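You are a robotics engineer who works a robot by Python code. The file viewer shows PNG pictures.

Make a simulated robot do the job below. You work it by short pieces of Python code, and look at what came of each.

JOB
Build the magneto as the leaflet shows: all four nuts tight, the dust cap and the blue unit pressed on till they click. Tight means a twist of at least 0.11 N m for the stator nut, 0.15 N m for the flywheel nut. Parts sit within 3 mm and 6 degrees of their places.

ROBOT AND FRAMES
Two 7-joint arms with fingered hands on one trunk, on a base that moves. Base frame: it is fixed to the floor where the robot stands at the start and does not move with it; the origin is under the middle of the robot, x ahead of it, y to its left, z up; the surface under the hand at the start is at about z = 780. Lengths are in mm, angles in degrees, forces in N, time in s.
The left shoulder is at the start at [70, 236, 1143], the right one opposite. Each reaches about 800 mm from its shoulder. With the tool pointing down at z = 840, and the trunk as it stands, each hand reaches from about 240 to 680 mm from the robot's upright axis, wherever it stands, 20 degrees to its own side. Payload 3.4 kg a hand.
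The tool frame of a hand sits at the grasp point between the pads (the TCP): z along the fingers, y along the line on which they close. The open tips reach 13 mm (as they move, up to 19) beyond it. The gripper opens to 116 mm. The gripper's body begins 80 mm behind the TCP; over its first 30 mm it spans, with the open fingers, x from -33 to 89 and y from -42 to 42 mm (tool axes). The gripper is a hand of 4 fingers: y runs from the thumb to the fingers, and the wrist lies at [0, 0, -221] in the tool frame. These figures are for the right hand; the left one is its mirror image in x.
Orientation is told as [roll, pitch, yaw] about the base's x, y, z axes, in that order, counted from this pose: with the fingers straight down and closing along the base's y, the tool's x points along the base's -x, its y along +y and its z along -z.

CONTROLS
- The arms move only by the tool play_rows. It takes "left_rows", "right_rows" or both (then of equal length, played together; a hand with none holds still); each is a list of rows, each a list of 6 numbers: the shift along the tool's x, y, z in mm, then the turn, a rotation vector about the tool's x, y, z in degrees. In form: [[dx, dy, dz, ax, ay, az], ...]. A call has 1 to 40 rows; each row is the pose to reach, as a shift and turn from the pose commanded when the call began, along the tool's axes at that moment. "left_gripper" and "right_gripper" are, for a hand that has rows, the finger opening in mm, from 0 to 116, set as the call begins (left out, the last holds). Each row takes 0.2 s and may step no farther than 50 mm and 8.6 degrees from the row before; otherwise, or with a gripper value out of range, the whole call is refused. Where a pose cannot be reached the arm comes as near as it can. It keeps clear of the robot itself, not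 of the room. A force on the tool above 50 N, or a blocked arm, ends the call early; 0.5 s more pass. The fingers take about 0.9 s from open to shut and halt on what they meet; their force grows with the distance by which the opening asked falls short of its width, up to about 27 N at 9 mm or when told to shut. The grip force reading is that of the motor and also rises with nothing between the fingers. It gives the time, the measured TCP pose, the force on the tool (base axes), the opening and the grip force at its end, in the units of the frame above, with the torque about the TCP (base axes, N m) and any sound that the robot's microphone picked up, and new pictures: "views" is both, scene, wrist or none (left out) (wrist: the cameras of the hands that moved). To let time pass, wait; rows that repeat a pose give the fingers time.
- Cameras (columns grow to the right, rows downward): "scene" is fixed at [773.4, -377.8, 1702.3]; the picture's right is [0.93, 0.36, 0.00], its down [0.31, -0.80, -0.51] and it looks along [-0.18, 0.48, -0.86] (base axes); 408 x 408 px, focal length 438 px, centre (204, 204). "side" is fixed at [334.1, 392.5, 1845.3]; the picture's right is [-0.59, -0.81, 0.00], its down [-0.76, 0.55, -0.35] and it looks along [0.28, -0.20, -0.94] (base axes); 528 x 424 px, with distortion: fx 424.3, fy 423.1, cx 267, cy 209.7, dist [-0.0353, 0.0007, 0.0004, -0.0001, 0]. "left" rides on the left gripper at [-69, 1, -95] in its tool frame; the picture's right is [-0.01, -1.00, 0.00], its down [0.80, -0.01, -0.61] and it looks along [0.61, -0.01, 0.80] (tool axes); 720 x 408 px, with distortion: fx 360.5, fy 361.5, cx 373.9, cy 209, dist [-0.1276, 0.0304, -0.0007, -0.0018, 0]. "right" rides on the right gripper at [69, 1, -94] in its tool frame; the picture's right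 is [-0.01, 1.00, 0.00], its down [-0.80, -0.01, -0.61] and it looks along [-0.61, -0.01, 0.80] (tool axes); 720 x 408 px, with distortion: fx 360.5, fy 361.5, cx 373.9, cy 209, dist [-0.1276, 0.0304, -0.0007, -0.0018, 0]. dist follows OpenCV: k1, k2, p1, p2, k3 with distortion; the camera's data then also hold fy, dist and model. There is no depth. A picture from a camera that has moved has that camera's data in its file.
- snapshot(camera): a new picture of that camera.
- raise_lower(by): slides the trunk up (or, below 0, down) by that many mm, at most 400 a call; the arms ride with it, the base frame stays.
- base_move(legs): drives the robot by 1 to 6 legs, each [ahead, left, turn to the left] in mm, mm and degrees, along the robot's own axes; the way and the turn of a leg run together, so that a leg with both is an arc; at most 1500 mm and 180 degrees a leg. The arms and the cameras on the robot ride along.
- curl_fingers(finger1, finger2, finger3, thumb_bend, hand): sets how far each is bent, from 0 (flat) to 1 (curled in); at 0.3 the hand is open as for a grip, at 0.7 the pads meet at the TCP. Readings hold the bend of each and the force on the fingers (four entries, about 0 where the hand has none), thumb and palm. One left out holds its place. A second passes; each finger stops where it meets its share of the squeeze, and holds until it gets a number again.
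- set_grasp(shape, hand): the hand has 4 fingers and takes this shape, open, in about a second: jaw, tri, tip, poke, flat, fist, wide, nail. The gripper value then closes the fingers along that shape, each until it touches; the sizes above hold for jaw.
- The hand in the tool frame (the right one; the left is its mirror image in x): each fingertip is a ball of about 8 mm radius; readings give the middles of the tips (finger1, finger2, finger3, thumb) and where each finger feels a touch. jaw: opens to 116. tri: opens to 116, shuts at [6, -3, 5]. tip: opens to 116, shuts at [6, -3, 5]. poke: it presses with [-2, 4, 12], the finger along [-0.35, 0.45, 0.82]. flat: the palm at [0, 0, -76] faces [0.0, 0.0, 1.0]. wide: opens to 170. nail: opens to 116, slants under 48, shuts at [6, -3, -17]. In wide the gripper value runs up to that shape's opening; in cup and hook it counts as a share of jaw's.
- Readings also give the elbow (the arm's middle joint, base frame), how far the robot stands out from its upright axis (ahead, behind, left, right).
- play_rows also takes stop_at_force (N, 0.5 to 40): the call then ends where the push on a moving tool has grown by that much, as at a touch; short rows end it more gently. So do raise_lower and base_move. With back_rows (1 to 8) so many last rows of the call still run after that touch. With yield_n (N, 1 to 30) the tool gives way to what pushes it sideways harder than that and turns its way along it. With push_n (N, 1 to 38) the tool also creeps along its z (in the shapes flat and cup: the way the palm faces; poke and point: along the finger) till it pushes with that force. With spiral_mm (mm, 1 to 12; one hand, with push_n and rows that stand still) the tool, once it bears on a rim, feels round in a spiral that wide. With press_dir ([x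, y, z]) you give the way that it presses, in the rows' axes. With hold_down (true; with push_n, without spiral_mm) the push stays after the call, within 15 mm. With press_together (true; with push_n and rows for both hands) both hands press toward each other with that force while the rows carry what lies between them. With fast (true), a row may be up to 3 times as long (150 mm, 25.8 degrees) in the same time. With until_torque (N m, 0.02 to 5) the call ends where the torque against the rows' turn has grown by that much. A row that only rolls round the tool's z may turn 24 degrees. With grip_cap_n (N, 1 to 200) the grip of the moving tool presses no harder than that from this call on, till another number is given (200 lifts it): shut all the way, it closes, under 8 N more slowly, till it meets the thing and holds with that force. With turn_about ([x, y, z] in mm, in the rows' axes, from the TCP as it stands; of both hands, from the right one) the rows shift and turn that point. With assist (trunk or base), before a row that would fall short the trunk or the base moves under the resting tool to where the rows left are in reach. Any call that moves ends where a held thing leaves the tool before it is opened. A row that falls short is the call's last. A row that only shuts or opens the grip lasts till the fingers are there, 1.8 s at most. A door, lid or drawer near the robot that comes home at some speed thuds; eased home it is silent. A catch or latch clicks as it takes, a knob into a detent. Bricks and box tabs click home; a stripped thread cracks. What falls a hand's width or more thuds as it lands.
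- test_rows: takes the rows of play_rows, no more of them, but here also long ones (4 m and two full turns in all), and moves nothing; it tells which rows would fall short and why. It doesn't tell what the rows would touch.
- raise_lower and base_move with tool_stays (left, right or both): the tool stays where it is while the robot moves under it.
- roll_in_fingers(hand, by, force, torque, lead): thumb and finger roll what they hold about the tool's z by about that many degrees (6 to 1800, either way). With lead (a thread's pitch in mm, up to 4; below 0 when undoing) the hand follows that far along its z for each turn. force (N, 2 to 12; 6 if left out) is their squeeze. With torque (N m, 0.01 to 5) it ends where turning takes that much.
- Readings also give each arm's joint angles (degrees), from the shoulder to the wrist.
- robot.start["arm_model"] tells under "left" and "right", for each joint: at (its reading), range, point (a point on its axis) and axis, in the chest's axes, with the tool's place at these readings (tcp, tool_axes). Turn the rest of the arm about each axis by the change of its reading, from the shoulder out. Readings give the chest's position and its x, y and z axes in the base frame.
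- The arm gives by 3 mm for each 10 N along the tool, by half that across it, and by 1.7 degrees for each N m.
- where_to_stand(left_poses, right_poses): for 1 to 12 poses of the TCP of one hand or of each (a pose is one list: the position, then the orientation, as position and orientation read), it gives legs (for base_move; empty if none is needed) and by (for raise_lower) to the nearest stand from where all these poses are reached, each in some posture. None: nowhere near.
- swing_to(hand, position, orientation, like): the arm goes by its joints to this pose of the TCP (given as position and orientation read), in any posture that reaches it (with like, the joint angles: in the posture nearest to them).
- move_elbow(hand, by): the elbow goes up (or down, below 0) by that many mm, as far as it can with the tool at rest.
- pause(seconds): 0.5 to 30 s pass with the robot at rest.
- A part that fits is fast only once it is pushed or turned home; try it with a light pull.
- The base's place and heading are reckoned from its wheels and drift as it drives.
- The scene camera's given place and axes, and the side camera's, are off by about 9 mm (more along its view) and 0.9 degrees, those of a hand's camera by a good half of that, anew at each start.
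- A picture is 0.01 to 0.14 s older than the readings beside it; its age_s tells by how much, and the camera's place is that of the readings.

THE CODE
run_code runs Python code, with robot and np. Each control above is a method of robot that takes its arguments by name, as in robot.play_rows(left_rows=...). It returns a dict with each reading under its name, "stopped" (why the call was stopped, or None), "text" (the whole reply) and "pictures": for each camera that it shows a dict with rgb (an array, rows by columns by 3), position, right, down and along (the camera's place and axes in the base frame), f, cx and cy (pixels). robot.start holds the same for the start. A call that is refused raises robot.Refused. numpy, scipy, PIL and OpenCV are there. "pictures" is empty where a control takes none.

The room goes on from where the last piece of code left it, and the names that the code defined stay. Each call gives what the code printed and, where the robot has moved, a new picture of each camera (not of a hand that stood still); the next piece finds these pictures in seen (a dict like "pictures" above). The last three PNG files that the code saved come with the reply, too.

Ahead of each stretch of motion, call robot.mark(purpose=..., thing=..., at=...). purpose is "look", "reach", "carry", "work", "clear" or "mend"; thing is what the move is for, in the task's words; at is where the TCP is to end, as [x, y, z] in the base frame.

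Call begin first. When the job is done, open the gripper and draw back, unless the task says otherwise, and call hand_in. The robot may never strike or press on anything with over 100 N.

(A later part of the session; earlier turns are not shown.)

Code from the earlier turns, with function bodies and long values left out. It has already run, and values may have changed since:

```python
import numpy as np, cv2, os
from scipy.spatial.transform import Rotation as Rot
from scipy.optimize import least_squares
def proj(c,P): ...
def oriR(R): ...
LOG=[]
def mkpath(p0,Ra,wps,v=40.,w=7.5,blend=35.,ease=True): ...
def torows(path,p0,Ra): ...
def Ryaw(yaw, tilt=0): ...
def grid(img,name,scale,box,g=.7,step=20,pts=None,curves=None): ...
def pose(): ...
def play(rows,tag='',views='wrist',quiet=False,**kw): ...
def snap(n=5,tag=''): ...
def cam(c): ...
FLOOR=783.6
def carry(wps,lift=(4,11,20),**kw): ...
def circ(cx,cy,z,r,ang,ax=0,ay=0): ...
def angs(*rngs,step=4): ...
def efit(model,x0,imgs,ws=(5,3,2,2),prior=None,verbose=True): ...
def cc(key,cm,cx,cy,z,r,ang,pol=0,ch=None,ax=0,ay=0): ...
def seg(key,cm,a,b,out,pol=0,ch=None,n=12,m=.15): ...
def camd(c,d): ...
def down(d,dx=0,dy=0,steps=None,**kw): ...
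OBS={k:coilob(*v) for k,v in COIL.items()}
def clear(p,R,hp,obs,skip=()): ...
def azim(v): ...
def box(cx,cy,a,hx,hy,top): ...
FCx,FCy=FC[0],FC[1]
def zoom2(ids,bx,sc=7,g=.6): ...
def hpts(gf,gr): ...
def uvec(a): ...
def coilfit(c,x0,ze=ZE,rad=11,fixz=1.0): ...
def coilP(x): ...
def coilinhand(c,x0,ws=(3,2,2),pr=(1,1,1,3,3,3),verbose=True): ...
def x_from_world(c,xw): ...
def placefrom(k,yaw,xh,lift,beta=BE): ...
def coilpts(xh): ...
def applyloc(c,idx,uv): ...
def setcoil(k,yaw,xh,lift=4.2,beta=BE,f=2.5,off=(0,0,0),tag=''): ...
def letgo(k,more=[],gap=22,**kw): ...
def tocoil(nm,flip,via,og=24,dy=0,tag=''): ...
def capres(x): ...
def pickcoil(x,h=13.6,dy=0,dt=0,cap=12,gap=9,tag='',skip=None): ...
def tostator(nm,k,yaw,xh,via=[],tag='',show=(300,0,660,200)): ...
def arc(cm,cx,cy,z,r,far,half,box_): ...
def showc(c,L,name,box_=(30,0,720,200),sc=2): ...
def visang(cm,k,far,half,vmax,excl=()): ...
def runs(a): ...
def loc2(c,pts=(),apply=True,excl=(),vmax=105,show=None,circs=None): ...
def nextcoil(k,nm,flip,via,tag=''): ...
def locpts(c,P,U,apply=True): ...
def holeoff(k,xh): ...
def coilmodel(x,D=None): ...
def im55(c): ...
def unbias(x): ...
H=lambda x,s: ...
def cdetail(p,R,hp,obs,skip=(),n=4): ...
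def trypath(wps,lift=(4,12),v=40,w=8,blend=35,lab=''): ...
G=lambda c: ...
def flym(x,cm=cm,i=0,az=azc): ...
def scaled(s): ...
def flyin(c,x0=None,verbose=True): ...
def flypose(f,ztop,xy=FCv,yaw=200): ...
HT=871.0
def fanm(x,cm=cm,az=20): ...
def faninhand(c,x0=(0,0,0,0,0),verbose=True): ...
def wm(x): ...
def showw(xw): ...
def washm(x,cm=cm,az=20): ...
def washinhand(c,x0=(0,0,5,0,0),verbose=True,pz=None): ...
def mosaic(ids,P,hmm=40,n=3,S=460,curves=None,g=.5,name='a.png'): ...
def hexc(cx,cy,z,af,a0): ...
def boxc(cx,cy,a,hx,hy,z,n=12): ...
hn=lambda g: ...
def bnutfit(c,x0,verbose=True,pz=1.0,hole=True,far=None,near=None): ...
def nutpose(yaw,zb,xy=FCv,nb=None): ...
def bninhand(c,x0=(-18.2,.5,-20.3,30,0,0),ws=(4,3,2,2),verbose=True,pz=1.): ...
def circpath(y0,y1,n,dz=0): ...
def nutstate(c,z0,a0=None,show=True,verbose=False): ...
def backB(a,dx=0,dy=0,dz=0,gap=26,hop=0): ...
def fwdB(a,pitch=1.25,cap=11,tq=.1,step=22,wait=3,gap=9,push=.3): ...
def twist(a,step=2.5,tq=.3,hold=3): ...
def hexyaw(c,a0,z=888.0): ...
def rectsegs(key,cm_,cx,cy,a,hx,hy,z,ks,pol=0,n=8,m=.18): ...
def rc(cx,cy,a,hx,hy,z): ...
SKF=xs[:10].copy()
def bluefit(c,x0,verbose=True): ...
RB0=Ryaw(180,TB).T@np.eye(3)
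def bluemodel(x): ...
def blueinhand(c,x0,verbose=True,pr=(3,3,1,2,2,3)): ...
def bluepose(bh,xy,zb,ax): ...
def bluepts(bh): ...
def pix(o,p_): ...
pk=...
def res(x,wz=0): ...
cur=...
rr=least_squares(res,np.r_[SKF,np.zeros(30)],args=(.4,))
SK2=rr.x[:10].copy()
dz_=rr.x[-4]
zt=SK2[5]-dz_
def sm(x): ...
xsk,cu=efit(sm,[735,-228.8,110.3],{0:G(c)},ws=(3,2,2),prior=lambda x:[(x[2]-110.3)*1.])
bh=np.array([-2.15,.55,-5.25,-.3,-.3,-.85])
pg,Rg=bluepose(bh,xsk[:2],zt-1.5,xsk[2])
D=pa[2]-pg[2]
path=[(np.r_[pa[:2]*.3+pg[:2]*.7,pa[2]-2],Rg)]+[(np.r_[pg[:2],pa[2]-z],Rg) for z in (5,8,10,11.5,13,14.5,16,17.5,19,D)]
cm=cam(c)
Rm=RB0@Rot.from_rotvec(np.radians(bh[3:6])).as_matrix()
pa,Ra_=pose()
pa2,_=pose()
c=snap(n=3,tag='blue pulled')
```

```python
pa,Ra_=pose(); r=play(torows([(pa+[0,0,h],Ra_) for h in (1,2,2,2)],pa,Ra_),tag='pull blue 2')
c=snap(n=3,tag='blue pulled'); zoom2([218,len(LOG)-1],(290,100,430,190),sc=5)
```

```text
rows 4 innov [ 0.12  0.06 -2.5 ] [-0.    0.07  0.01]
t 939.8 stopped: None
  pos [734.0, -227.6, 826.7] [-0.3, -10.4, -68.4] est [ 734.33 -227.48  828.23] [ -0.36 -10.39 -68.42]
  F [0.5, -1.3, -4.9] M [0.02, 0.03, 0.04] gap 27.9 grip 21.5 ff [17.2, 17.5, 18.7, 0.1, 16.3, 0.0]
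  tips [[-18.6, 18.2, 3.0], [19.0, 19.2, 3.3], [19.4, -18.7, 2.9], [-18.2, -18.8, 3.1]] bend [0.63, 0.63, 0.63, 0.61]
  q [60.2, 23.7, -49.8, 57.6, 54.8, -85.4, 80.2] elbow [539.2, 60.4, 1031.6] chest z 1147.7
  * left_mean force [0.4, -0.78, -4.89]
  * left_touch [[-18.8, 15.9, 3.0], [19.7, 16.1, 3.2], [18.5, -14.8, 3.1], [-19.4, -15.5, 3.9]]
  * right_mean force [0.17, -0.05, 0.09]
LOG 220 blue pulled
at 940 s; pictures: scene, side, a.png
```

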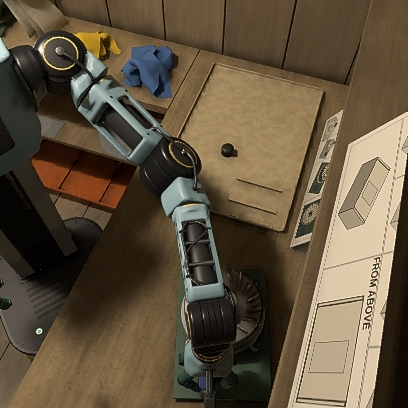

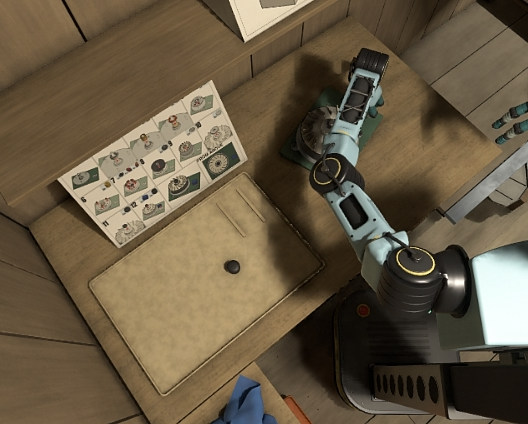

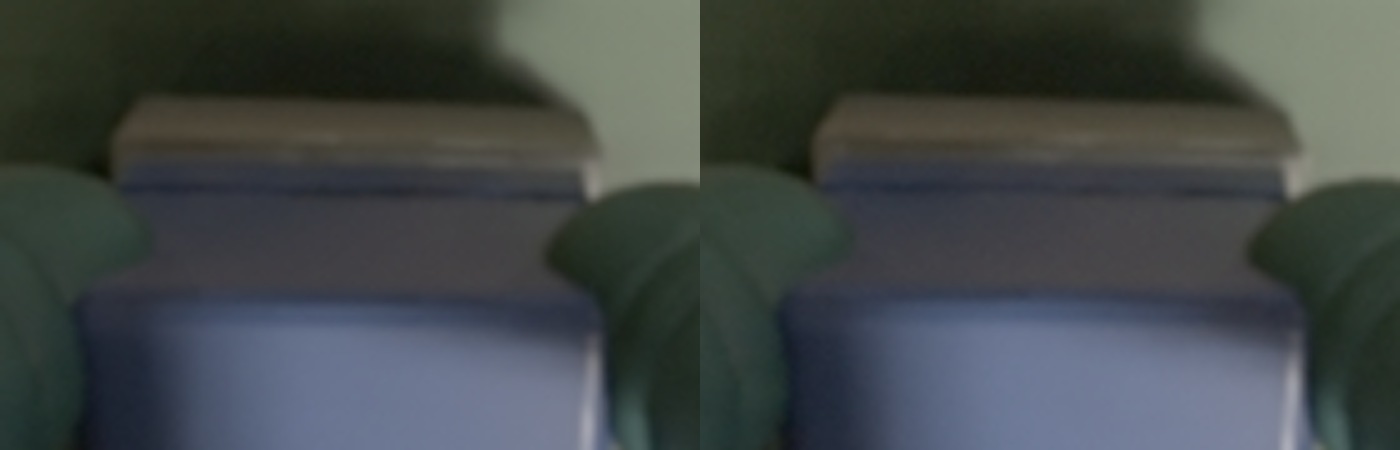

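```python
OBS['blue']=[box(735,-228.3,110.3,20.3,15.4,831.5)]; CP=np.array([576.2,323.8]); YC=255
pa,Ra_=pose(); Rc_=Ryaw(YC)
pre=[(pa-[0,0,.8],Ra_),(pa,Ra_),(pa+[0,0,7],Ra_),(pa+[0,0,20],Ra_)]
wps=[(pa+[-12,-8,48],Ra_),(np.array([640,-205,903.]),Ryaw(284,-7)),(np.array([598,-70,900.]),Ryaw(272,-3)),(np.r_[CP+[2,-45],850],Rc_),(np.r_[CP,832],Rc_)]
path=pre+mkpath(pre[-1][0],Ra_,wps,v=44,w=8,blend=35)
cl=[clear(p_,R_,hpts([40],[40]),OBS)[0] for p_,R_ in path]; print(cl); rows=torows(path,pa,Ra_)
t=robot.test_rows(left_rows=rows)['text']; print(t[:200]); assert 'every row' in t and min(cl[4:])>9
robot.mark(purpose='reach',thing='dust cap',at=[576,324,800])
r=play(rows,left_gripper=40,tag='to cap')
c=snap(tag='over cap'); cm=cam(c)
def capfit(c,x0,verbose=True):
    cm=cam(c); az=azim(np.r_[x0[:2],0]-cm['position'])
    def m(x): return [cc(0,cm,x[0],x[1],x[2],x[3],angs((az+110,az+250),step=7),0),cc(0,cm,x[0],x[1],x[4],x[3],angs((az+62,az+95),step=5),0),cc(0,cm,x[0],x[1],x[4],x[3],angs((az-95,az-62),step=5),0)]
    return efit(m,x0,{0:G(c)},ws=(5,3,2,2),prior=lambda x:np.r_[(x[2]-FLOOR)*2,(x[3]-16.2)*1,(x[4]-801.5)*.5],verbose=verbose)
xc,cu=capfit(c,[*CP,FLOOR,16.2,801.5]); grid(c['rgb'],'a.png',6,(260,70,460,230),curves=cu,g=.5,step=10)
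```

```text
[3.8, 3.8, 3.8, 6.7, 12.3, 24.6, 22.3, 20.7, 16.2, 15.9, 19.5, 25.3, 43.1, 70.3, 73.3, 63.1, 58.0, 60.5, 49.2, 27.6, 20.1, 20.9]
every row is in reach
left fingertips at the last pose, as now bent (base frame): [[590.0, 302.0, 830.0], [601.0, 338.0, 830.0], [565.0, 348.0, 830.0], [554.0, 311.0, 830.0]]
rows 22 innov [ 1.43  0.03 -0.22] [ 0.05 -0.02 -0.24]
t 947.1 stopped: None
  pos [577.6, 323.7, 831.9] [0.0, 0.1, -105.2] est [576.77 323.81 831.91] [   0.      0.02 -105.1 ]
  F [0.3, 0.5, -0.5] M [-0.02, 0.01, -0.02] gap 39.6 grip 0.0 ff [0.0, 0.1, 0.0, 0.0, 0.0, 0.0]
  tips [[-19.7, 28.3, 5.2], [19.1, 28.0, 3.6], [19.4, -28.0, 5.2], [-18.8, -28.2, 5.3]] bend [0.56, 0.56, 0.56, 0.56]
  q [37.6, 129.6, -84.9, 116.9, 106.7, -43.6, 3.1] elbow [364.6, 364.1, 1268.3] chest z 1145.3
LOG 221 over cap
fit [576.46 322.8  783.57  16.18 802.05] | rms [(20, 0.08), (7, 0.17), (7, 0.38)]
at 947 s; pictures: scene, left, side, a.png
```

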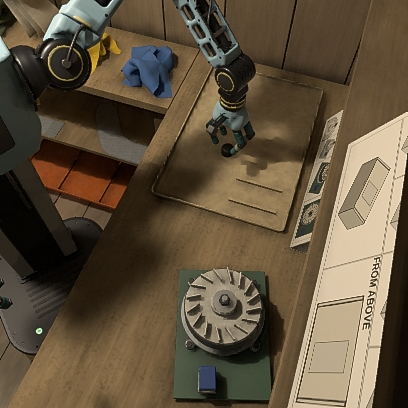

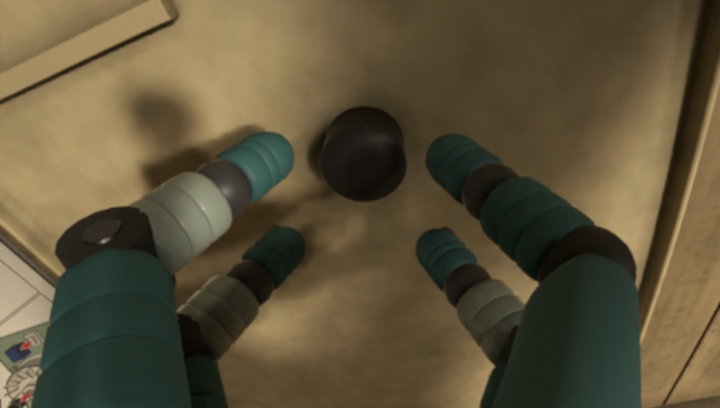

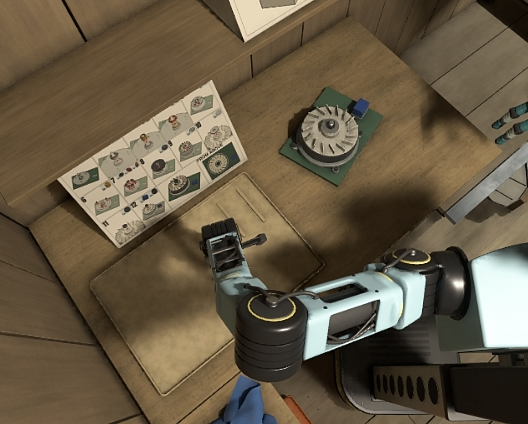

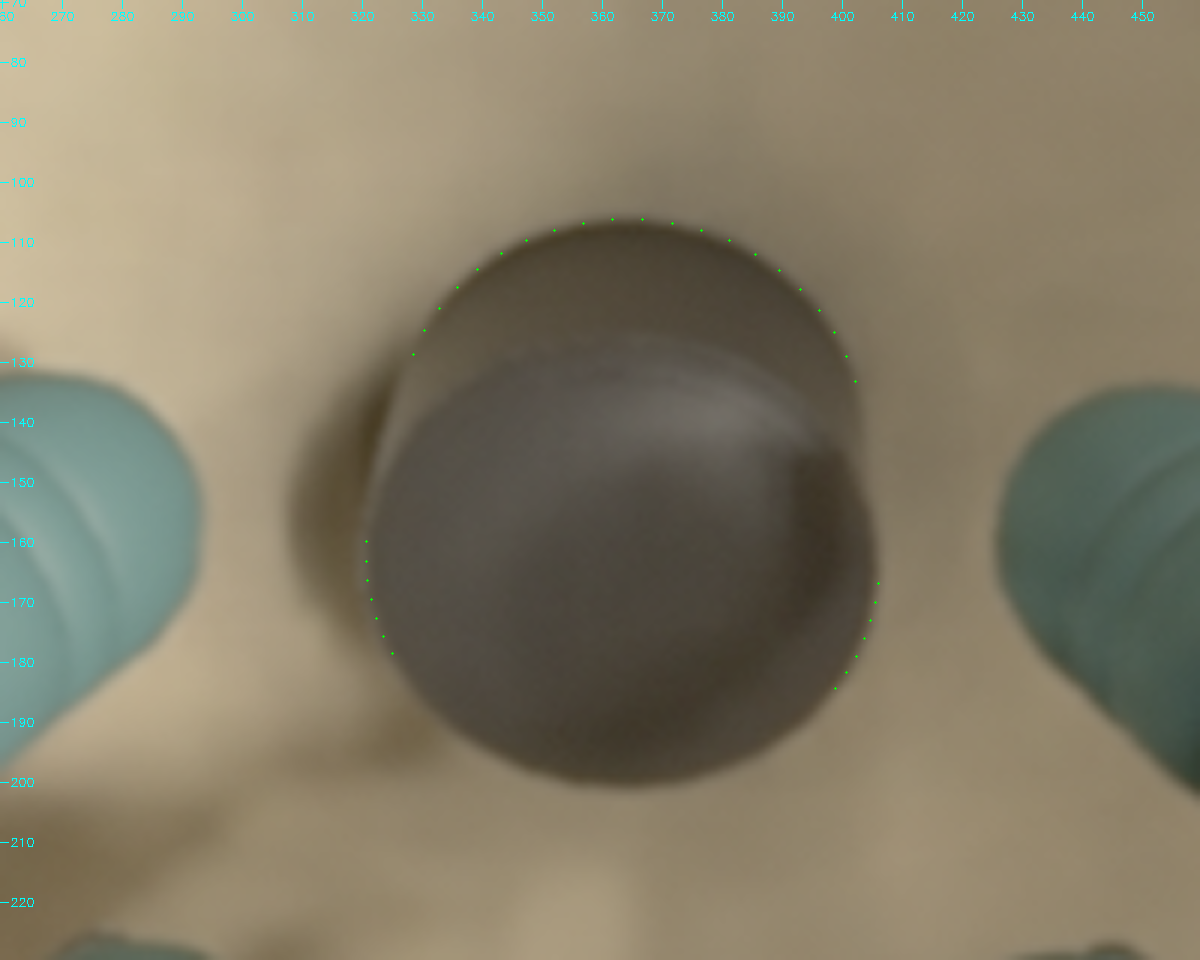

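```python
pa,Ra_=pose(); pg=np.r_[xc[:2],FLOOR+13+4.4]-Rc_@[0,.2,0]; D=pa[2]-pg[2]; print(pg-pa)
path=[(np.r_[pg[:2],pa[2]-z],Rc_) for z in (5,13,21,26.5,D-1.3,D)]
r=play(torows(path,pa,Ra_),left_gripper=26,stop_at_force=3,tag='round cap')
c=snap(n=3,tag='round cap'); xc2,cu=capfit(c,xc); print('cap bottom in hand',c['Re'].T@(xc2[:3]-c['pe']))
grid(c['rgb'],'a.png',5,(240,100,480,300),curves=cu,g=.5,step=10)
```

```text
[ -0.51  -0.96 -30.91]
rows 6 innov [1.38 1.31 0.55] [ 0.08 -0.01 -0.19]
t 948.9 stopped: None
  pos [576.9, 324.8, 801.8] [0.0, 0.1, -105.2] est [576.66 323.22 801.16] [  -0.      0.02 -105.05]
  F [0.4, -0.7, -1.4] M [0.05, 0.03, -0.02] gap 25.5 grip 0.2 ff [0.0, 0.0, 0.0, 0.0, 0.0, 0.1]
  tips [[-19.1, 21.1, 5.3], [19.2, 20.9, 4.8], [18.9, -20.0, 5.0], [-18.6, -20.8, 4.2]] bend [0.61, 0.61, 0.61, 0.61]
  q [36.2, 125.0, -87.5, 114.8, 104.0, -39.5, 5.3] elbow [379.8, 367.3, 1251.2] chest z 1145.3
LOG 222 round cap
fit [576.77 322.23 783.57  16.23 802.32] | rms [(17, 0.26), (7, 0.12), (6, 0.12)]
cap bottom in hand [-0.94  0.36 17.58]
at 949 s; pictures: scene, left, side, a.png
```

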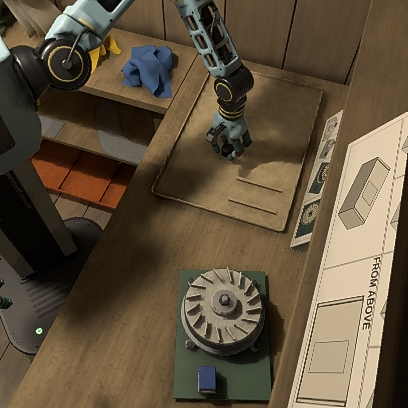

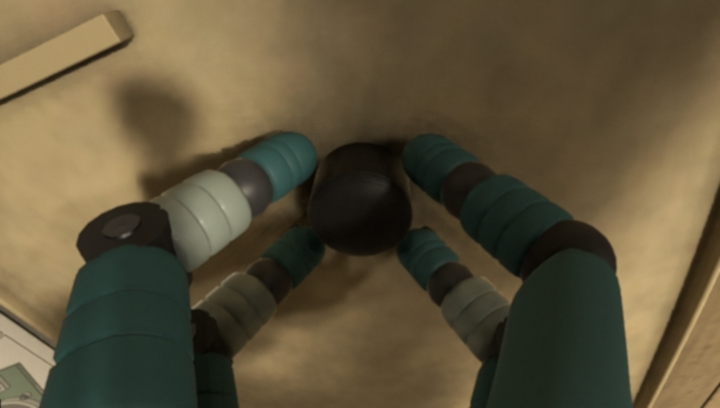

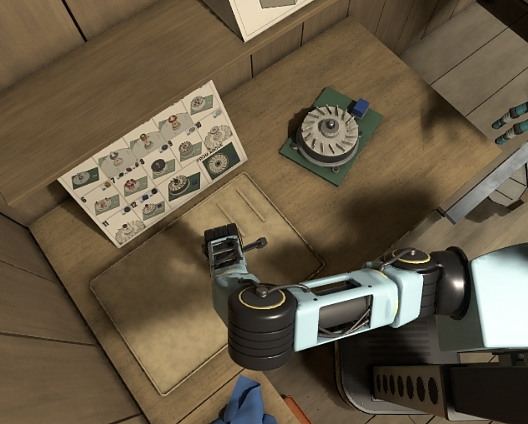

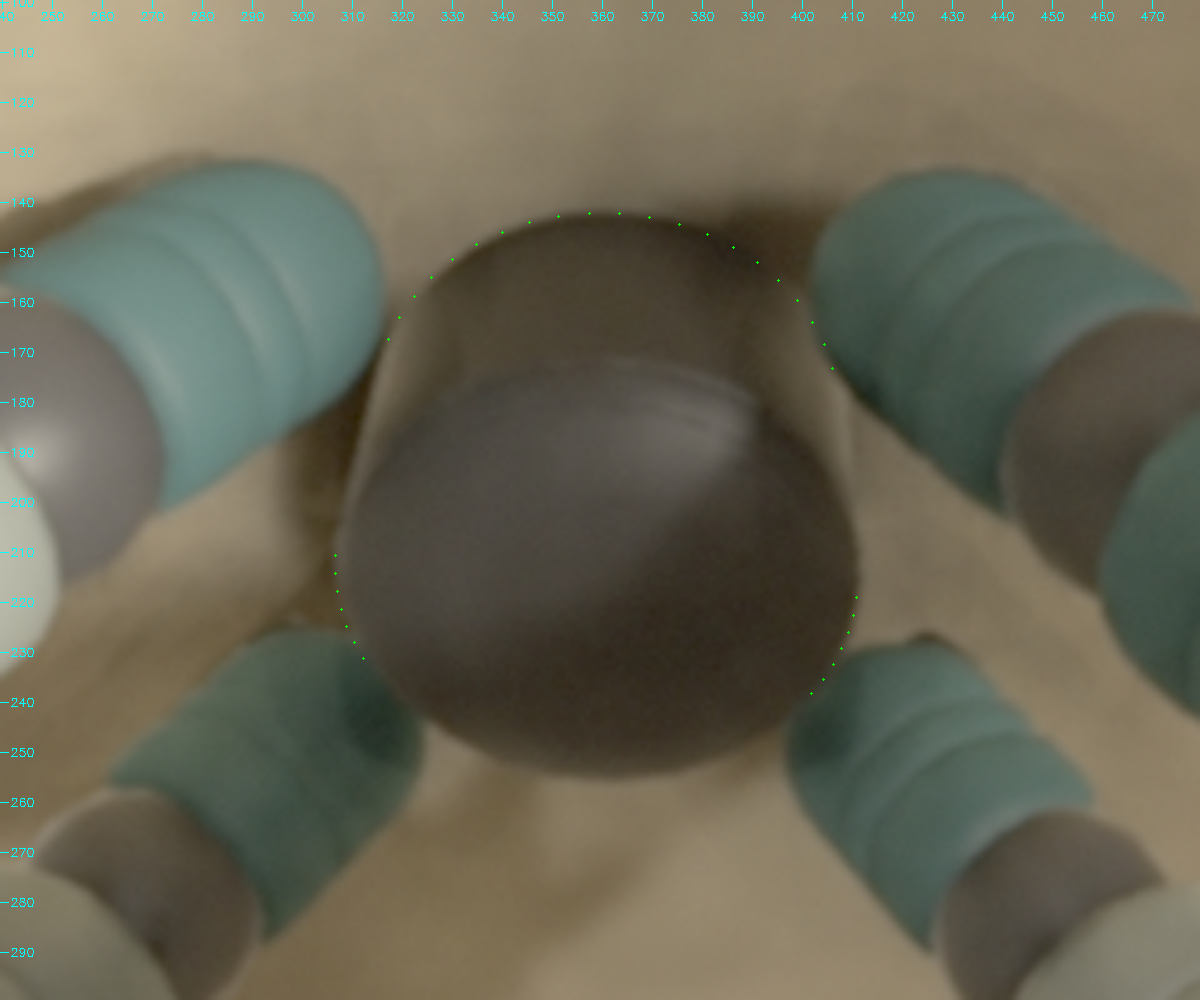

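```python
print(pose())
```

```text
(array([576.66, 323.22, 801.16]), array([[ 0.26,  0.97,  0.  ],
       [ 0.97, -0.26,  0.  ],
       [ 0.  , -0.  , -1.  ]]))
at 949 s; pictures: none, as the robot has not moved
```

```python
r=play([[-.5,0,0,0,0,0]]*3,tag='capgrip',left_gripper=4,grip_cap_n=12)
print(r['text'])
c=snap(3,'cap gripped'); grid(c['rgb'],'a.png',2,(120,60,640,408))
```

```text
rows 3 innov [0.07 0.01 0.48] [ 0.03 -0.04 -0.1 ]
t 950.3 stopped: None
  pos [575.5, 322.8, 801.7] [0.0, 0.1, -105.2] est [576.54 322.74 801.26] [   0.01    0.03 -105.08]
  F [-0.3, 0.2, -1.0] M [-0.06, -0.02, 0.0] gap 11.2 grip 8.7 ff [4.5, 9.7, 3.7, 0.0, 8.8, 0.1]
  tips [[-19.2, 7.9, 2.2], [19.3, 9.7, 4.0], [19.5, -8.5, 2.0], [-18.8, -10.1, 2.5]] bend [0.7, 0.7, 0.71, 0.67]
  q [36.0, 124.9, -87.5, 115.0, 103.7, -39.3, 5.6] elbow [379.8, 367.3, 1251.2] chest z 1145.3
  * left_mean force [-0.4, 0.13, 0.24]
  * left_touch [[-14.7, 7.3, 2.5], [14.4, 7.1, 3.5], [15.0, -6.1, 2.4], [-14.8, -6.9, 3.2]]
  * right_mean force [-0.1, 0.13, 0.04]
clock: 950.3
left_position: [575.5, 322.8, 801.7]
left_orientation: [0.0, 0.1, -105.2]
left_ft_force: [-0.3, 0.2, -1.0]
left_mean force: [-0.4, 0.13, 0.24]
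left_moment: [-0.06, -0.02, 0.0]
left_finger_gap: 11.2
left_grasp_force: 8.7
left_shape: jaw
left_bend: [0.7, 0.7, 0.71, 0.67]
left_finger forces: [4.5, 9.7, 3.7, 0.0, 8.8, 0.1]
left_fingertips: [[-19.2, 7.9, 2.2], [19.3, 9.7, 4.0], [19.5, -8.5, 2.0], [-18.8, -10.1, 2.5]]
left_touch: [[-14.7, 7.3, 2.5], [14.4, 7.1, 3.5], [15.0, -6.1, 2.4], [-14.8, -6.9, 3.2]]
left_joint angles: [36.0, 124.9, -87.5, 115.0, 103.7, -39.3, 5.6]
left_elbow: [379.8, 367.3, 1251.2]
right_position: [377.1, -325.1, 1075.5]
right_orientation: [-0.1, 0.1, -36.6]
right_ft_force: [0.3, -0.5, -0.2]
right_mean force: [-0.1, 0.13, 0.04]
right_moment: [0.0, 0.04, 0.02]
right_finger_gap: 116.1
right_grasp_force: 0.2
right_shape: jaw
right_bend: [0.3, 0.3, 0.3, 0.3]
right_finger forces: [0.0, 0.1, 0.0, 0.1, 0.0, 0.1]
right_fingertips: [[18.4, 66.5, 4.9], [-19.6, 66.8, 4.1], [-18.6, -66.0, 4.9], [20.0, -66.3, 5.3]]
right_joint angles: [91.6, 28.8, -64.3, 105.5, 99.1, -115.0, -10.9]
right_elbow: [155.2, -488.7, 1165.9]
left joints allow a turn about the tool's z of: [180.0, -200.0]
trunk travel left (down, up): [-654.0, 286.0]
robot x, y, heading: [101.3, -21.7, -36.6]
stands out: [445.0, 263.0, 604.0, 412.0]
chest position: [105.3, -20.2, 1145.3]
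chest axes: [[0.8035, -0.5952, -0.0016], [0.5952, 0.8035, -0.0013], [0.0021, 0.0001, 1.0]]
LOG 223 cap gripped
at 950 s; pictures: scene, left, side, a.png
```

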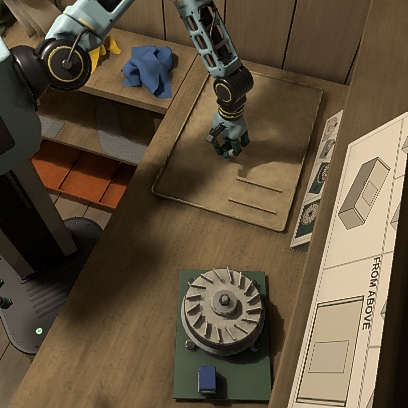

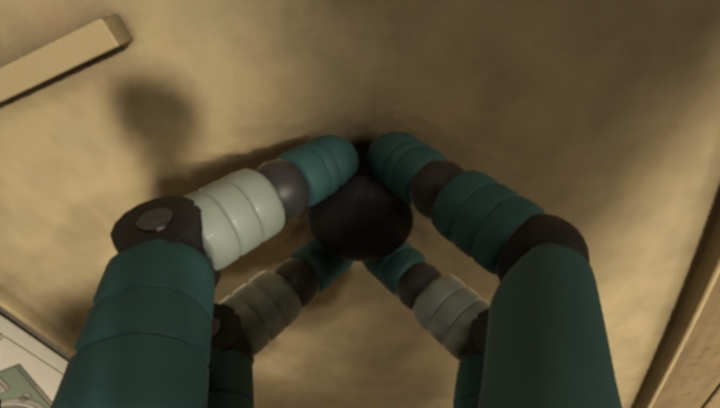

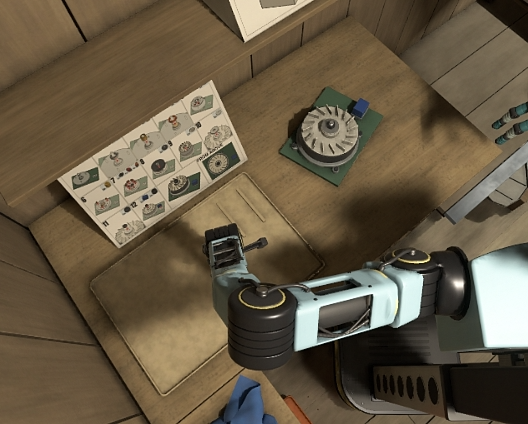

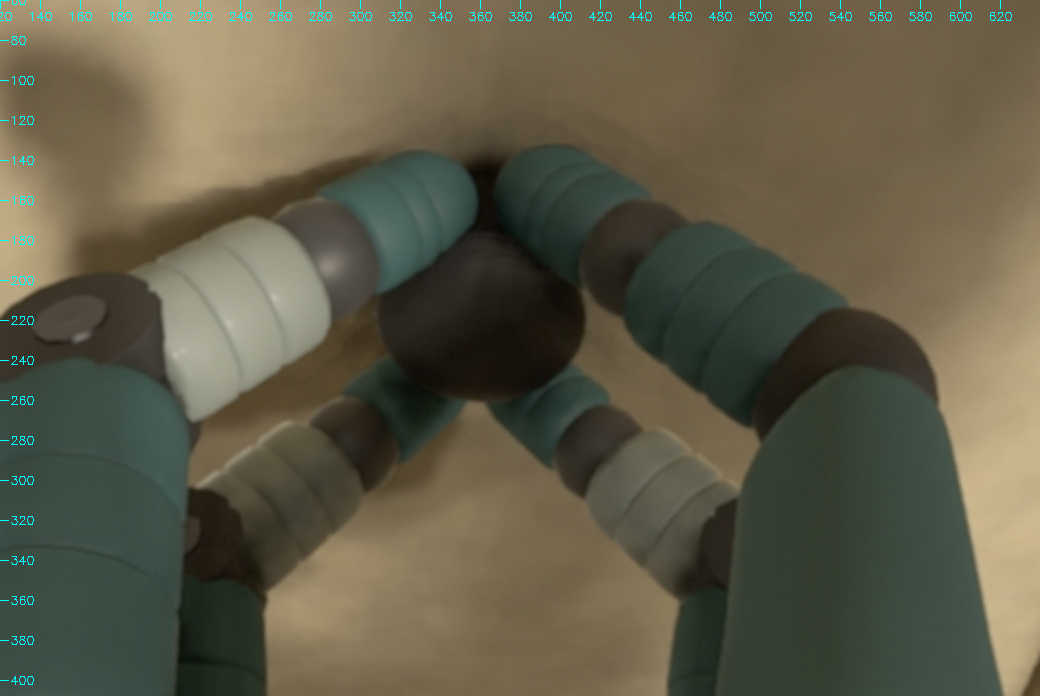

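```python
p0,Ra=pose(); print(p0,YC)
SH=np.array([717.1,-93.8])
for yaw in (255,245,235,225):
    R1=Ryaw(yaw)
    wps=[((590,300,850),Ryaw(255+(yaw-255)*.15)),((640,160,905),Ryaw(255+(yaw-255)*.5)),((700,0,930),Ryaw(255+(yaw-255)*.9)),((SH[0],SH[1],926),R1)]
    trypath(wps,lift=(4,11,20),lab=str(yaw))
    rows=torows([(np.array([SH[0],SH[1],z]),R1) for z in (926,900,885)],p0,Ra)
    print(robot.test_rows(left_rows=rows)['text'][:300])
print([ (c['i'],c['tag'],np.round(c['pe']),round(float(np.degrees(np.arctan2(c['Re'][1,1],c['Re'][0,1])))-90)) for c in LOG[195:]])
```

```text
[576.54 322.74 801.26] 255
255 17 every row is in reach
every row is in reach
left fingertips at the last pose, as now bent (base frame): [[720.0, -114.0, 883.0], [731.0, -78.0, 882.0], [714.0, -73.0, 883.0], [702.0, -109.0, 882.0]]
245 17 every row is in reach
every row is in reach
left fingertips at the last pose, as now bent (base frame): [[716.0, -114.0, 883.0], [733.0, -80.0, 882.0], [718.0, -73.0, 883.0], [700.0, -107.0, 882.0]]
235 17 every row is in reach
every row is in reach
left fingertips at the last pose, as now bent (base frame): [[713.0, -114.0, 883.0], [735.0, -83.0, 882.0], [721.0, -73.0, 883.0], [698.0, -103.0, 882.0]]
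225 17 every row is in reach
every row is in reach
left fingertips at the last pose, as now bent (base frame): [[709.0, -113.0, 883.0], [737.0, -87.0, 882.0], [725.0, -74.0, 883.0], [697.0, -100.0, 882.0]]
[(195, 'round black nut', array([558., 381., 775.]), -238), (196, 'black nut gripped', array([557., 383., 776.]), -238), (197, 'black nut gripped', array([557., 383., 774.]), -238), (198, 'nut over shaft', array([718., -76., 891.]), -98), (199, 'nut on thread', array([720., -75., 873.]), -98), (200, 'f1', array([ 708., -108.,  871.]), 57), (201, 'b1', array([699., -93., 871.]), -1), (202, 'f2', array([ 708., -109.,  871.]), 58), (203, 'b', array([699., -93., 871.]), -1), (204, 'f', array([ 708., -109.,  869.]), 58), (205, 'b', array([699., -93., 869.]), 1), (206, 'f', array([ 708., -109.,  868.]), 58), (207, 'b', array([699., -93., 870.]), 0), (208, 'f', array([ 708., -109.,  869.]), 58), (209, 'b', array([707., -76., 870.]), -60), (210, 'f', array([733., -82., 869.]), -149), (211, 'b', array([732., -81., 870.]), -142), (212, 'g', array([732., -82., 867.]), -142), (213, 'tw', array([735., -87., 867.]), -160), (214, 'over blue', array([524., 431., 842.]), -172), (215, 'round blue', array([525., 432., 806.]), -172), (216, 'blue held', array([525., 432., 825.]), -172), (217, 'blue over socket', array([ 734., -225.,  844.]), -69), (218, 'blue on key', array([ 734., -228.,  826.]), -69), (219, 'blue pulled', array([ 734., -227.,  827.]), -68), (220, 'blue pulled', array([ 734., -227.,  828.]), -68), (221, 'over cap', array([577., 324., 832.]), -105), (222, 'round cap', array([577., 323., 801.]), -105), (223, 'cap gripped', array([577., 323., 801.]), -105)]
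at 950 s; pictures: scene, side
```

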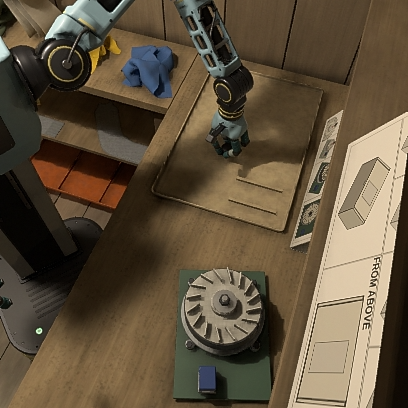

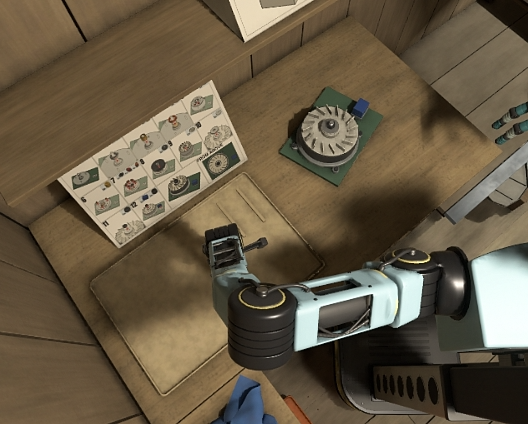

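```python
robot.mark(purpose='carry',thing='dust cap',at=[717,-94,895])
R1=Ryaw(255)
wps=[((590,300,850),R1),((640,160,905),R1),((700,0,930),R1),((SH[0],SH[1],924),R1)]
r=carry(wps,lift=(4,11,20),tag='capcarry',v=40,w=8,blend=35)
c=snap(5,'cap over nut')
def circ3(x,y,z,r_,n=90):
    a=np.linspace(0,2*np.pi,n,endpoint=False); return np.c_[x+r_*np.cos(a),y+r_*np.sin(a),np.full(n,z)]
grid(c['rgb'],'a.png',2,(100,0,620,408))
```

```text
rows 17 innov [0.46 0.06 0.71] [ 0.02 -0.   -0.15]
t 954.3 stopped: None
  pos [717.8, -93.8, 924.0] [0.0, 0.0, -105.1] est [717.28 -93.77 924.28] [   0.      0.01 -105.06]
  F [0.5, 0.3, -0.3] M [-0.03, 0.0, -0.01] gap 10.7 grip 8.3 ff [5.9, 13.0, 7.0, 0.1, 14.5, 0.0]
  tips [[-19.7, 6.9, 1.8], [18.8, 7.8, 3.6], [19.5, -8.5, 2.0], [-18.8, -10.1, 2.5]] bend [0.71, 0.7, 0.71, 0.67]
  q [62.2, 45.6, -48.0, 83.2, 67.4, -107.5, 48.4] elbow [563.4, 155.3, 1066.4] chest z 1146.2
  * left_touch [[-14.6, 6.1, 2.3], [14.8, 6.2, 3.7], [14.6, -6.4, 1.2], [-15.3, -6.7, 2.7]]
LOG 224 cap over nut
at 954 s; pictures: scene, left, side, a.png
```

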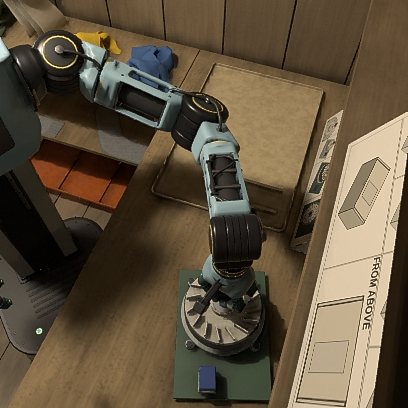

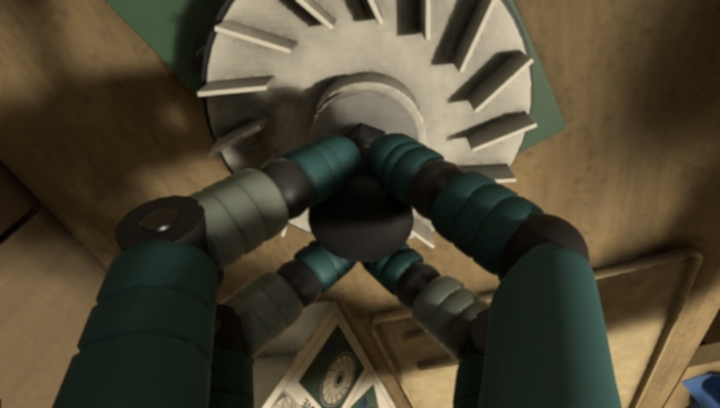

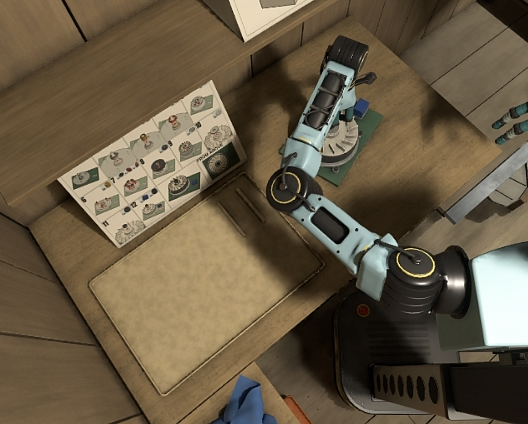

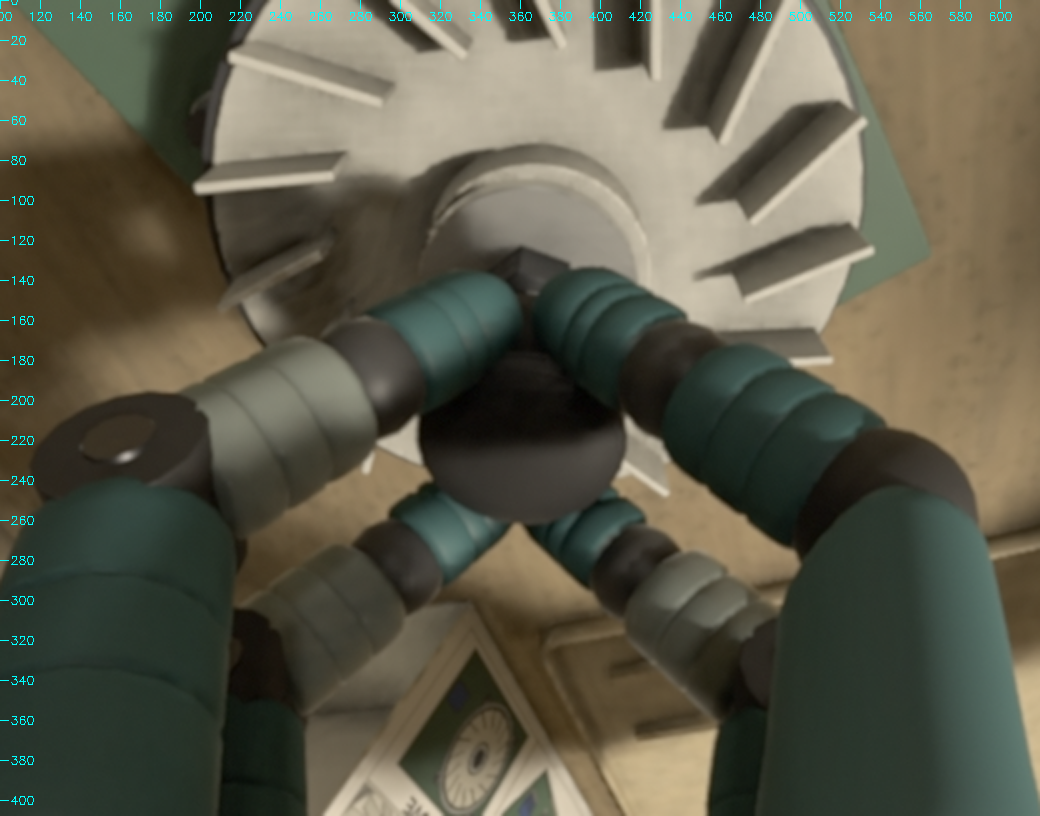

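```python
c=LOG[224]; cm=cam(c); az=azim(np.r_[SH,0]-cm['position'])
cu=[proj(cm,circ3(*SH,870.5,24.85,60)),proj(cm,circ3(*SH,877,23.3,60)),proj(cm,circ3(*SH,852.6,78.4,200)),proj(cm,circ3(*SH,877,10.7,30))]
pe,Re=c['pe'],c['Re']
a=np.linspace(0,2*np.pi,50)
for z in (-0.9,17.6):
    cu.append(proj(cm,pe+(Re@np.c_[-0.1+16.2*np.cos(a),0+16.2*np.sin(a),np.full(50,z)].T).T))
grid(c['rgb'],'a.png',4,(250,50,490,290),curves=cu,g=.55)
grid(c['rgb'],'b.png',4,(250,50,490,290),g=.5)
grid(c['rgb'],'c.png',2,(150,0,600,280),curves=cu,g=.6)
```

```text
at 954 s; pictures: a.png, b.png, c.png
```

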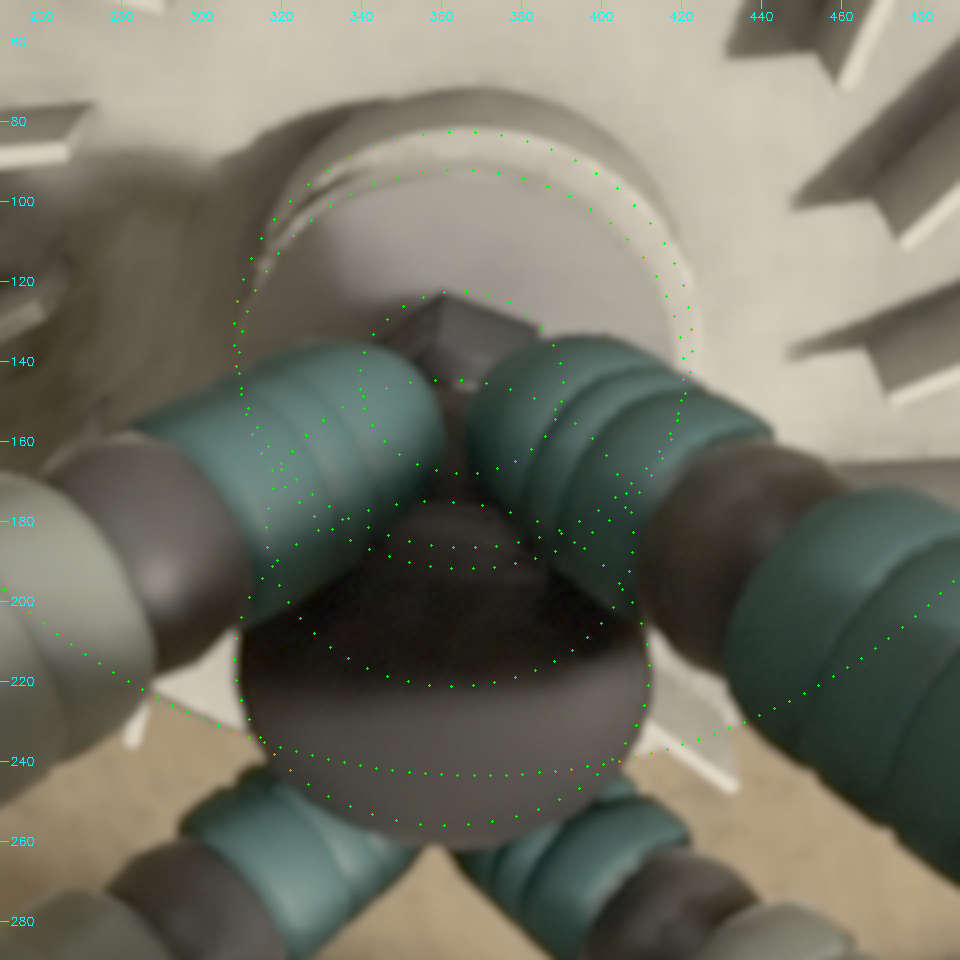

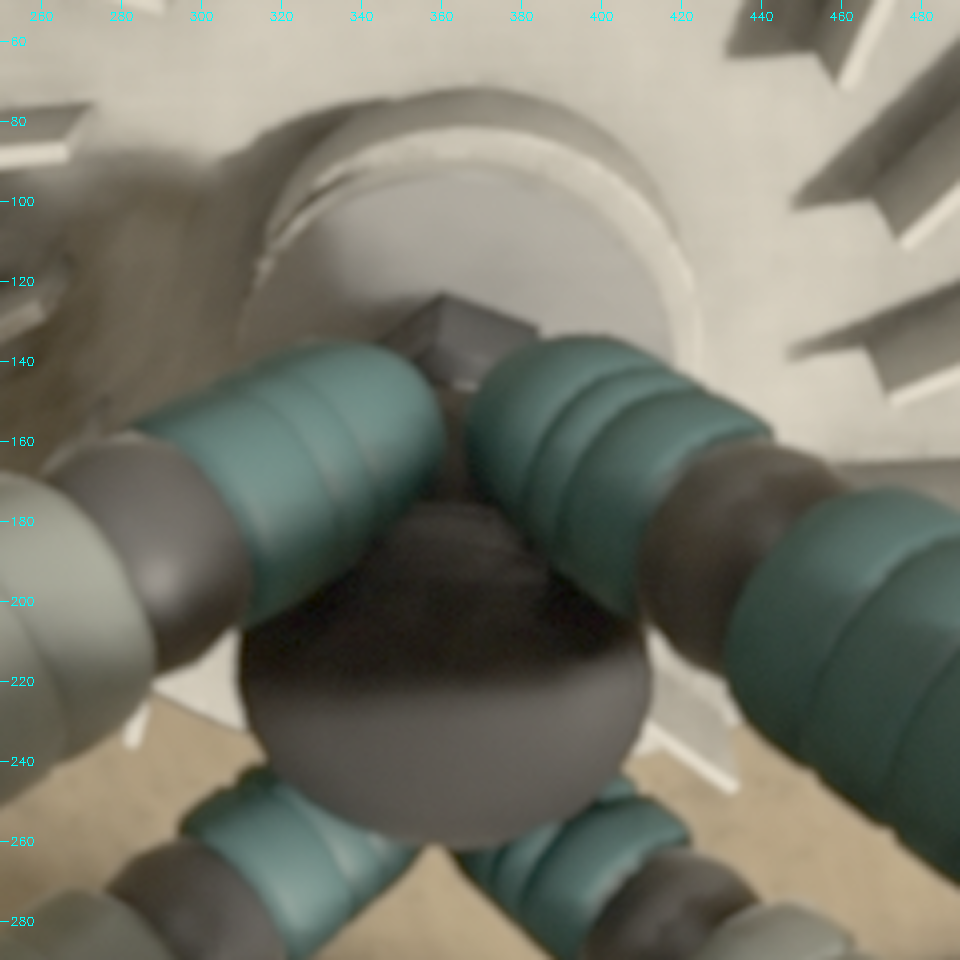

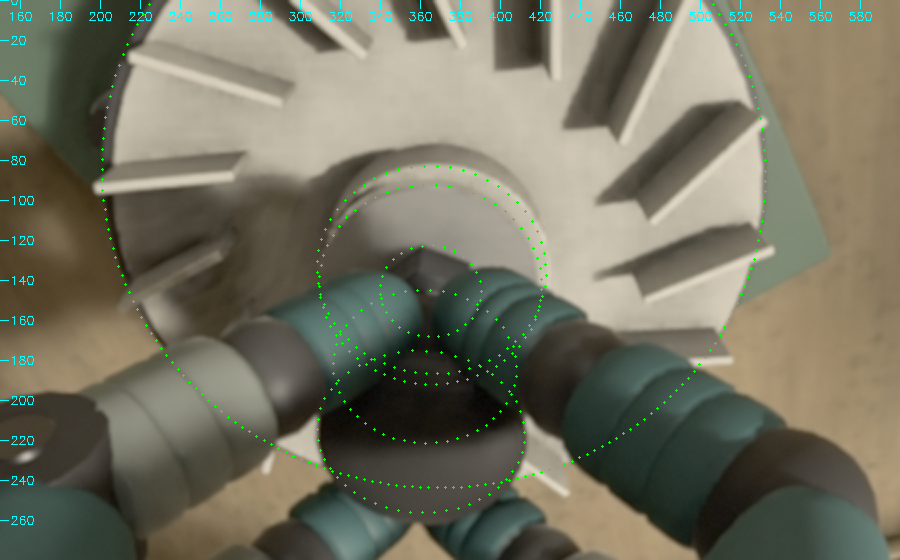

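```python
p0,Ra=pose()
r=down(32,SH[0]-p0[0],SH[1]-p0[1],steps=[4,5,4,3,2.5,2,2,1.5],stop_at_force=4,tag='capdown')
print([l for l in r['text'].split('\n') if 'heard' in l or 'sound' in l])
c=snap(4,'cap on nut'); grid(c['rgb'],'a.png',4,(250,70,490,310),g=.5)
```

```text
rows 14 innov [-0.29  0.3   3.76] [-0.01  0.   -0.1 ]
t 957.6 stopped: stopped in row 14 (left hand): the force on the tool changed by as much as was asked; the commanded pose now lies on the row's line, as far along as the tool got
  pos [716.5, -93.1, 895.0] [0.0, 0.0, -105.1] est [716.81 -93.5  896.05] [  -0.     -0.   -105.16]
  F [0.5, -0.6, 0.9] M [0.01, 0.03, 0.01] gap 10.2 grip 11.1 ff [8.3, 15.9, 10.1, 0.0, 17.4, 0.0]
  tips [[-18.8, 7.4, 2.9], [18.8, 7.8, 3.6], [18.9, -6.8, 2.7], [-18.8, -10.1, 2.5]] bend [0.71, 0.7, 0.71, 0.67]
  q [59.1, 45.7, -48.7, 83.1, 66.1, -104.0, 48.0] elbow [555.5, 162.3, 1058.0] chest z 1146.1
  * left_touch [[-14.9, 5.8, 6.4], [13.6, 6.2, 3.1], [14.6, -6.2, 5.2], [-14.8, -6.4, 2.6]]
  * stopped in row 14 (left hand) the force on the tool changed by as much as was asked; the commanded pose now lies on the row's line, as far along as the tool got
[]
LOG 225 cap on nut
at 958 s; pictures: scene, left, side, a.png
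```

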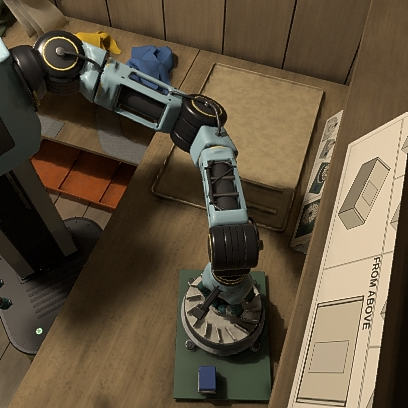

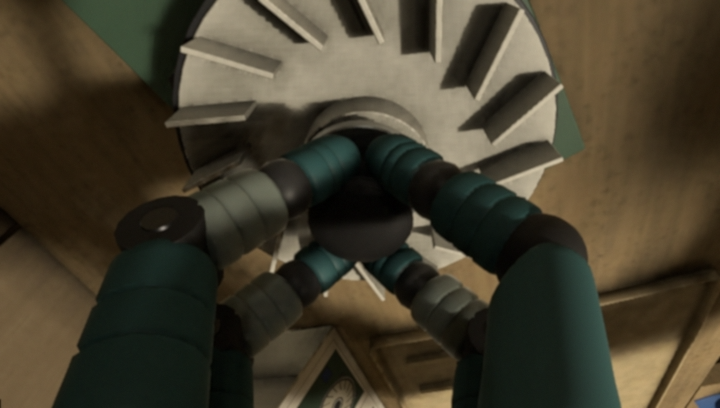

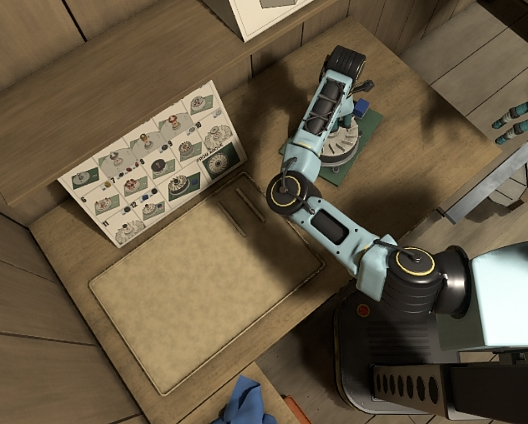

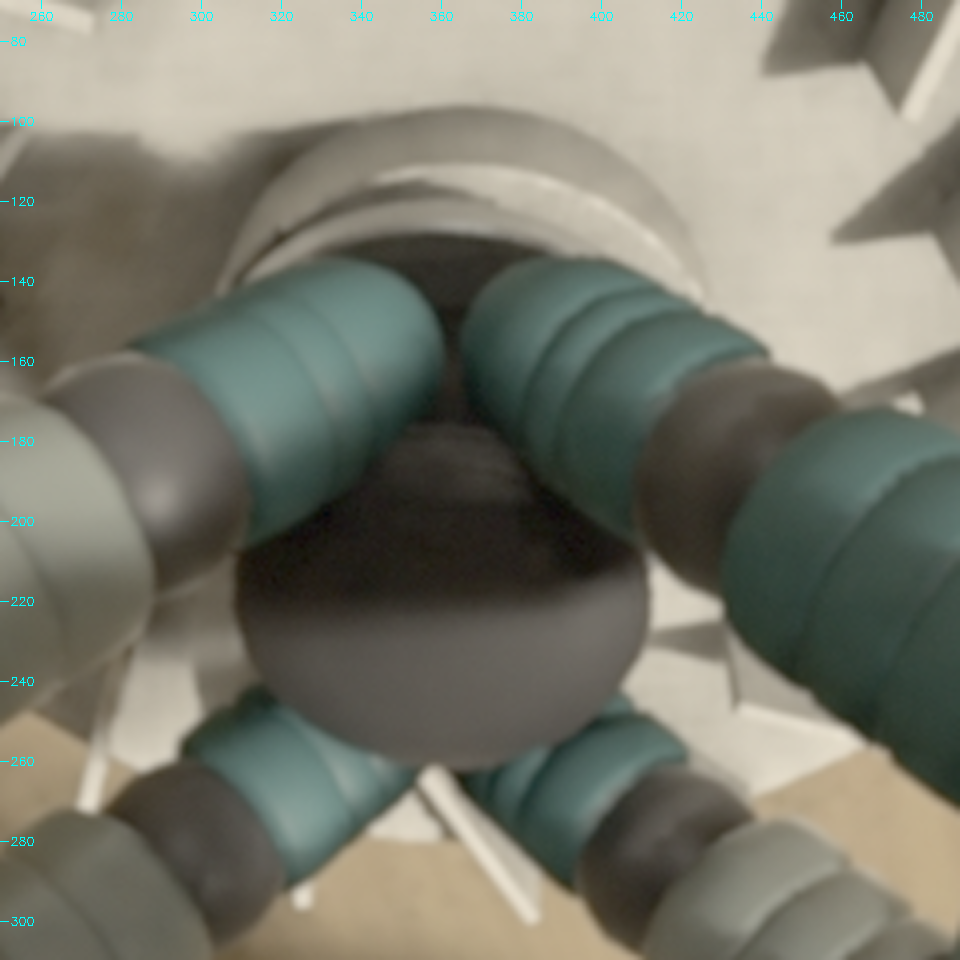

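```python
robot.mark(purpose='work',thing='dust cap',at=[717,-94,893])
Pb=pose()[0].copy()
rows=[[0,0,z,0,0,0] for z in (1.5,3,4,5,6,7,8)]
r=play(rows,tag='cappress',stop_at_force=14)
print([l for l in r['text'].split('\n') if 'heard' in l or 'sound' in l])
c=snap(4,'cap pressed'); grid(c['rgb'],'a.png',4,(250,70,490,310),g=.5)
```

```text
rows 7 innov [-0.25 -0.24  6.43] [-0.17 -0.19  0.01]
t 960.0 stopped: stopped in row 7 (left hand): the force on the tool changed by as much as was asked; the commanded pose now lies on the row's line, as far along as the tool got
  pos [715.9, -94.8, 894.5] [0.2, -0.1, -105.2] est [716.56 -93.74 894.48] [   0.23   -0.12 -105.15]
  F [-0.5, 1.9, 2.7] M [0.04, -0.01, -0.06] gap 10.4 grip 12.1 ff [10.2, 17.6, 12.7, 0.1, 17.7, 0.1]
  tips [[-18.4, 7.4, 1.6], [18.8, 7.8, 3.6], [19.3, -7.2, 2.3], [-19.5, -8.5, 3.4]] bend [0.71, 0.7, 0.71, 0.67]
  q [58.8, 45.6, -48.6, 83.0, 65.8, -103.6, 47.8] elbow [556.2, 161.2, 1054.7] chest z 1145.6
  * left_touch [[-15.2, 6.8, 6.4], [15.0, 5.6, 3.6], [14.6, -5.9, 7.0], [-15.2, -6.8, 3.2]]
  * heard snap
  * stopped in row 7 (left hand) the force on the tool changed by as much as was asked; the commanded pose now lies on the row's line, as far along as the tool got
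['heard: snap']
LOG 226 cap pressed
at 960 s; pictures: scene, side, a.png
```

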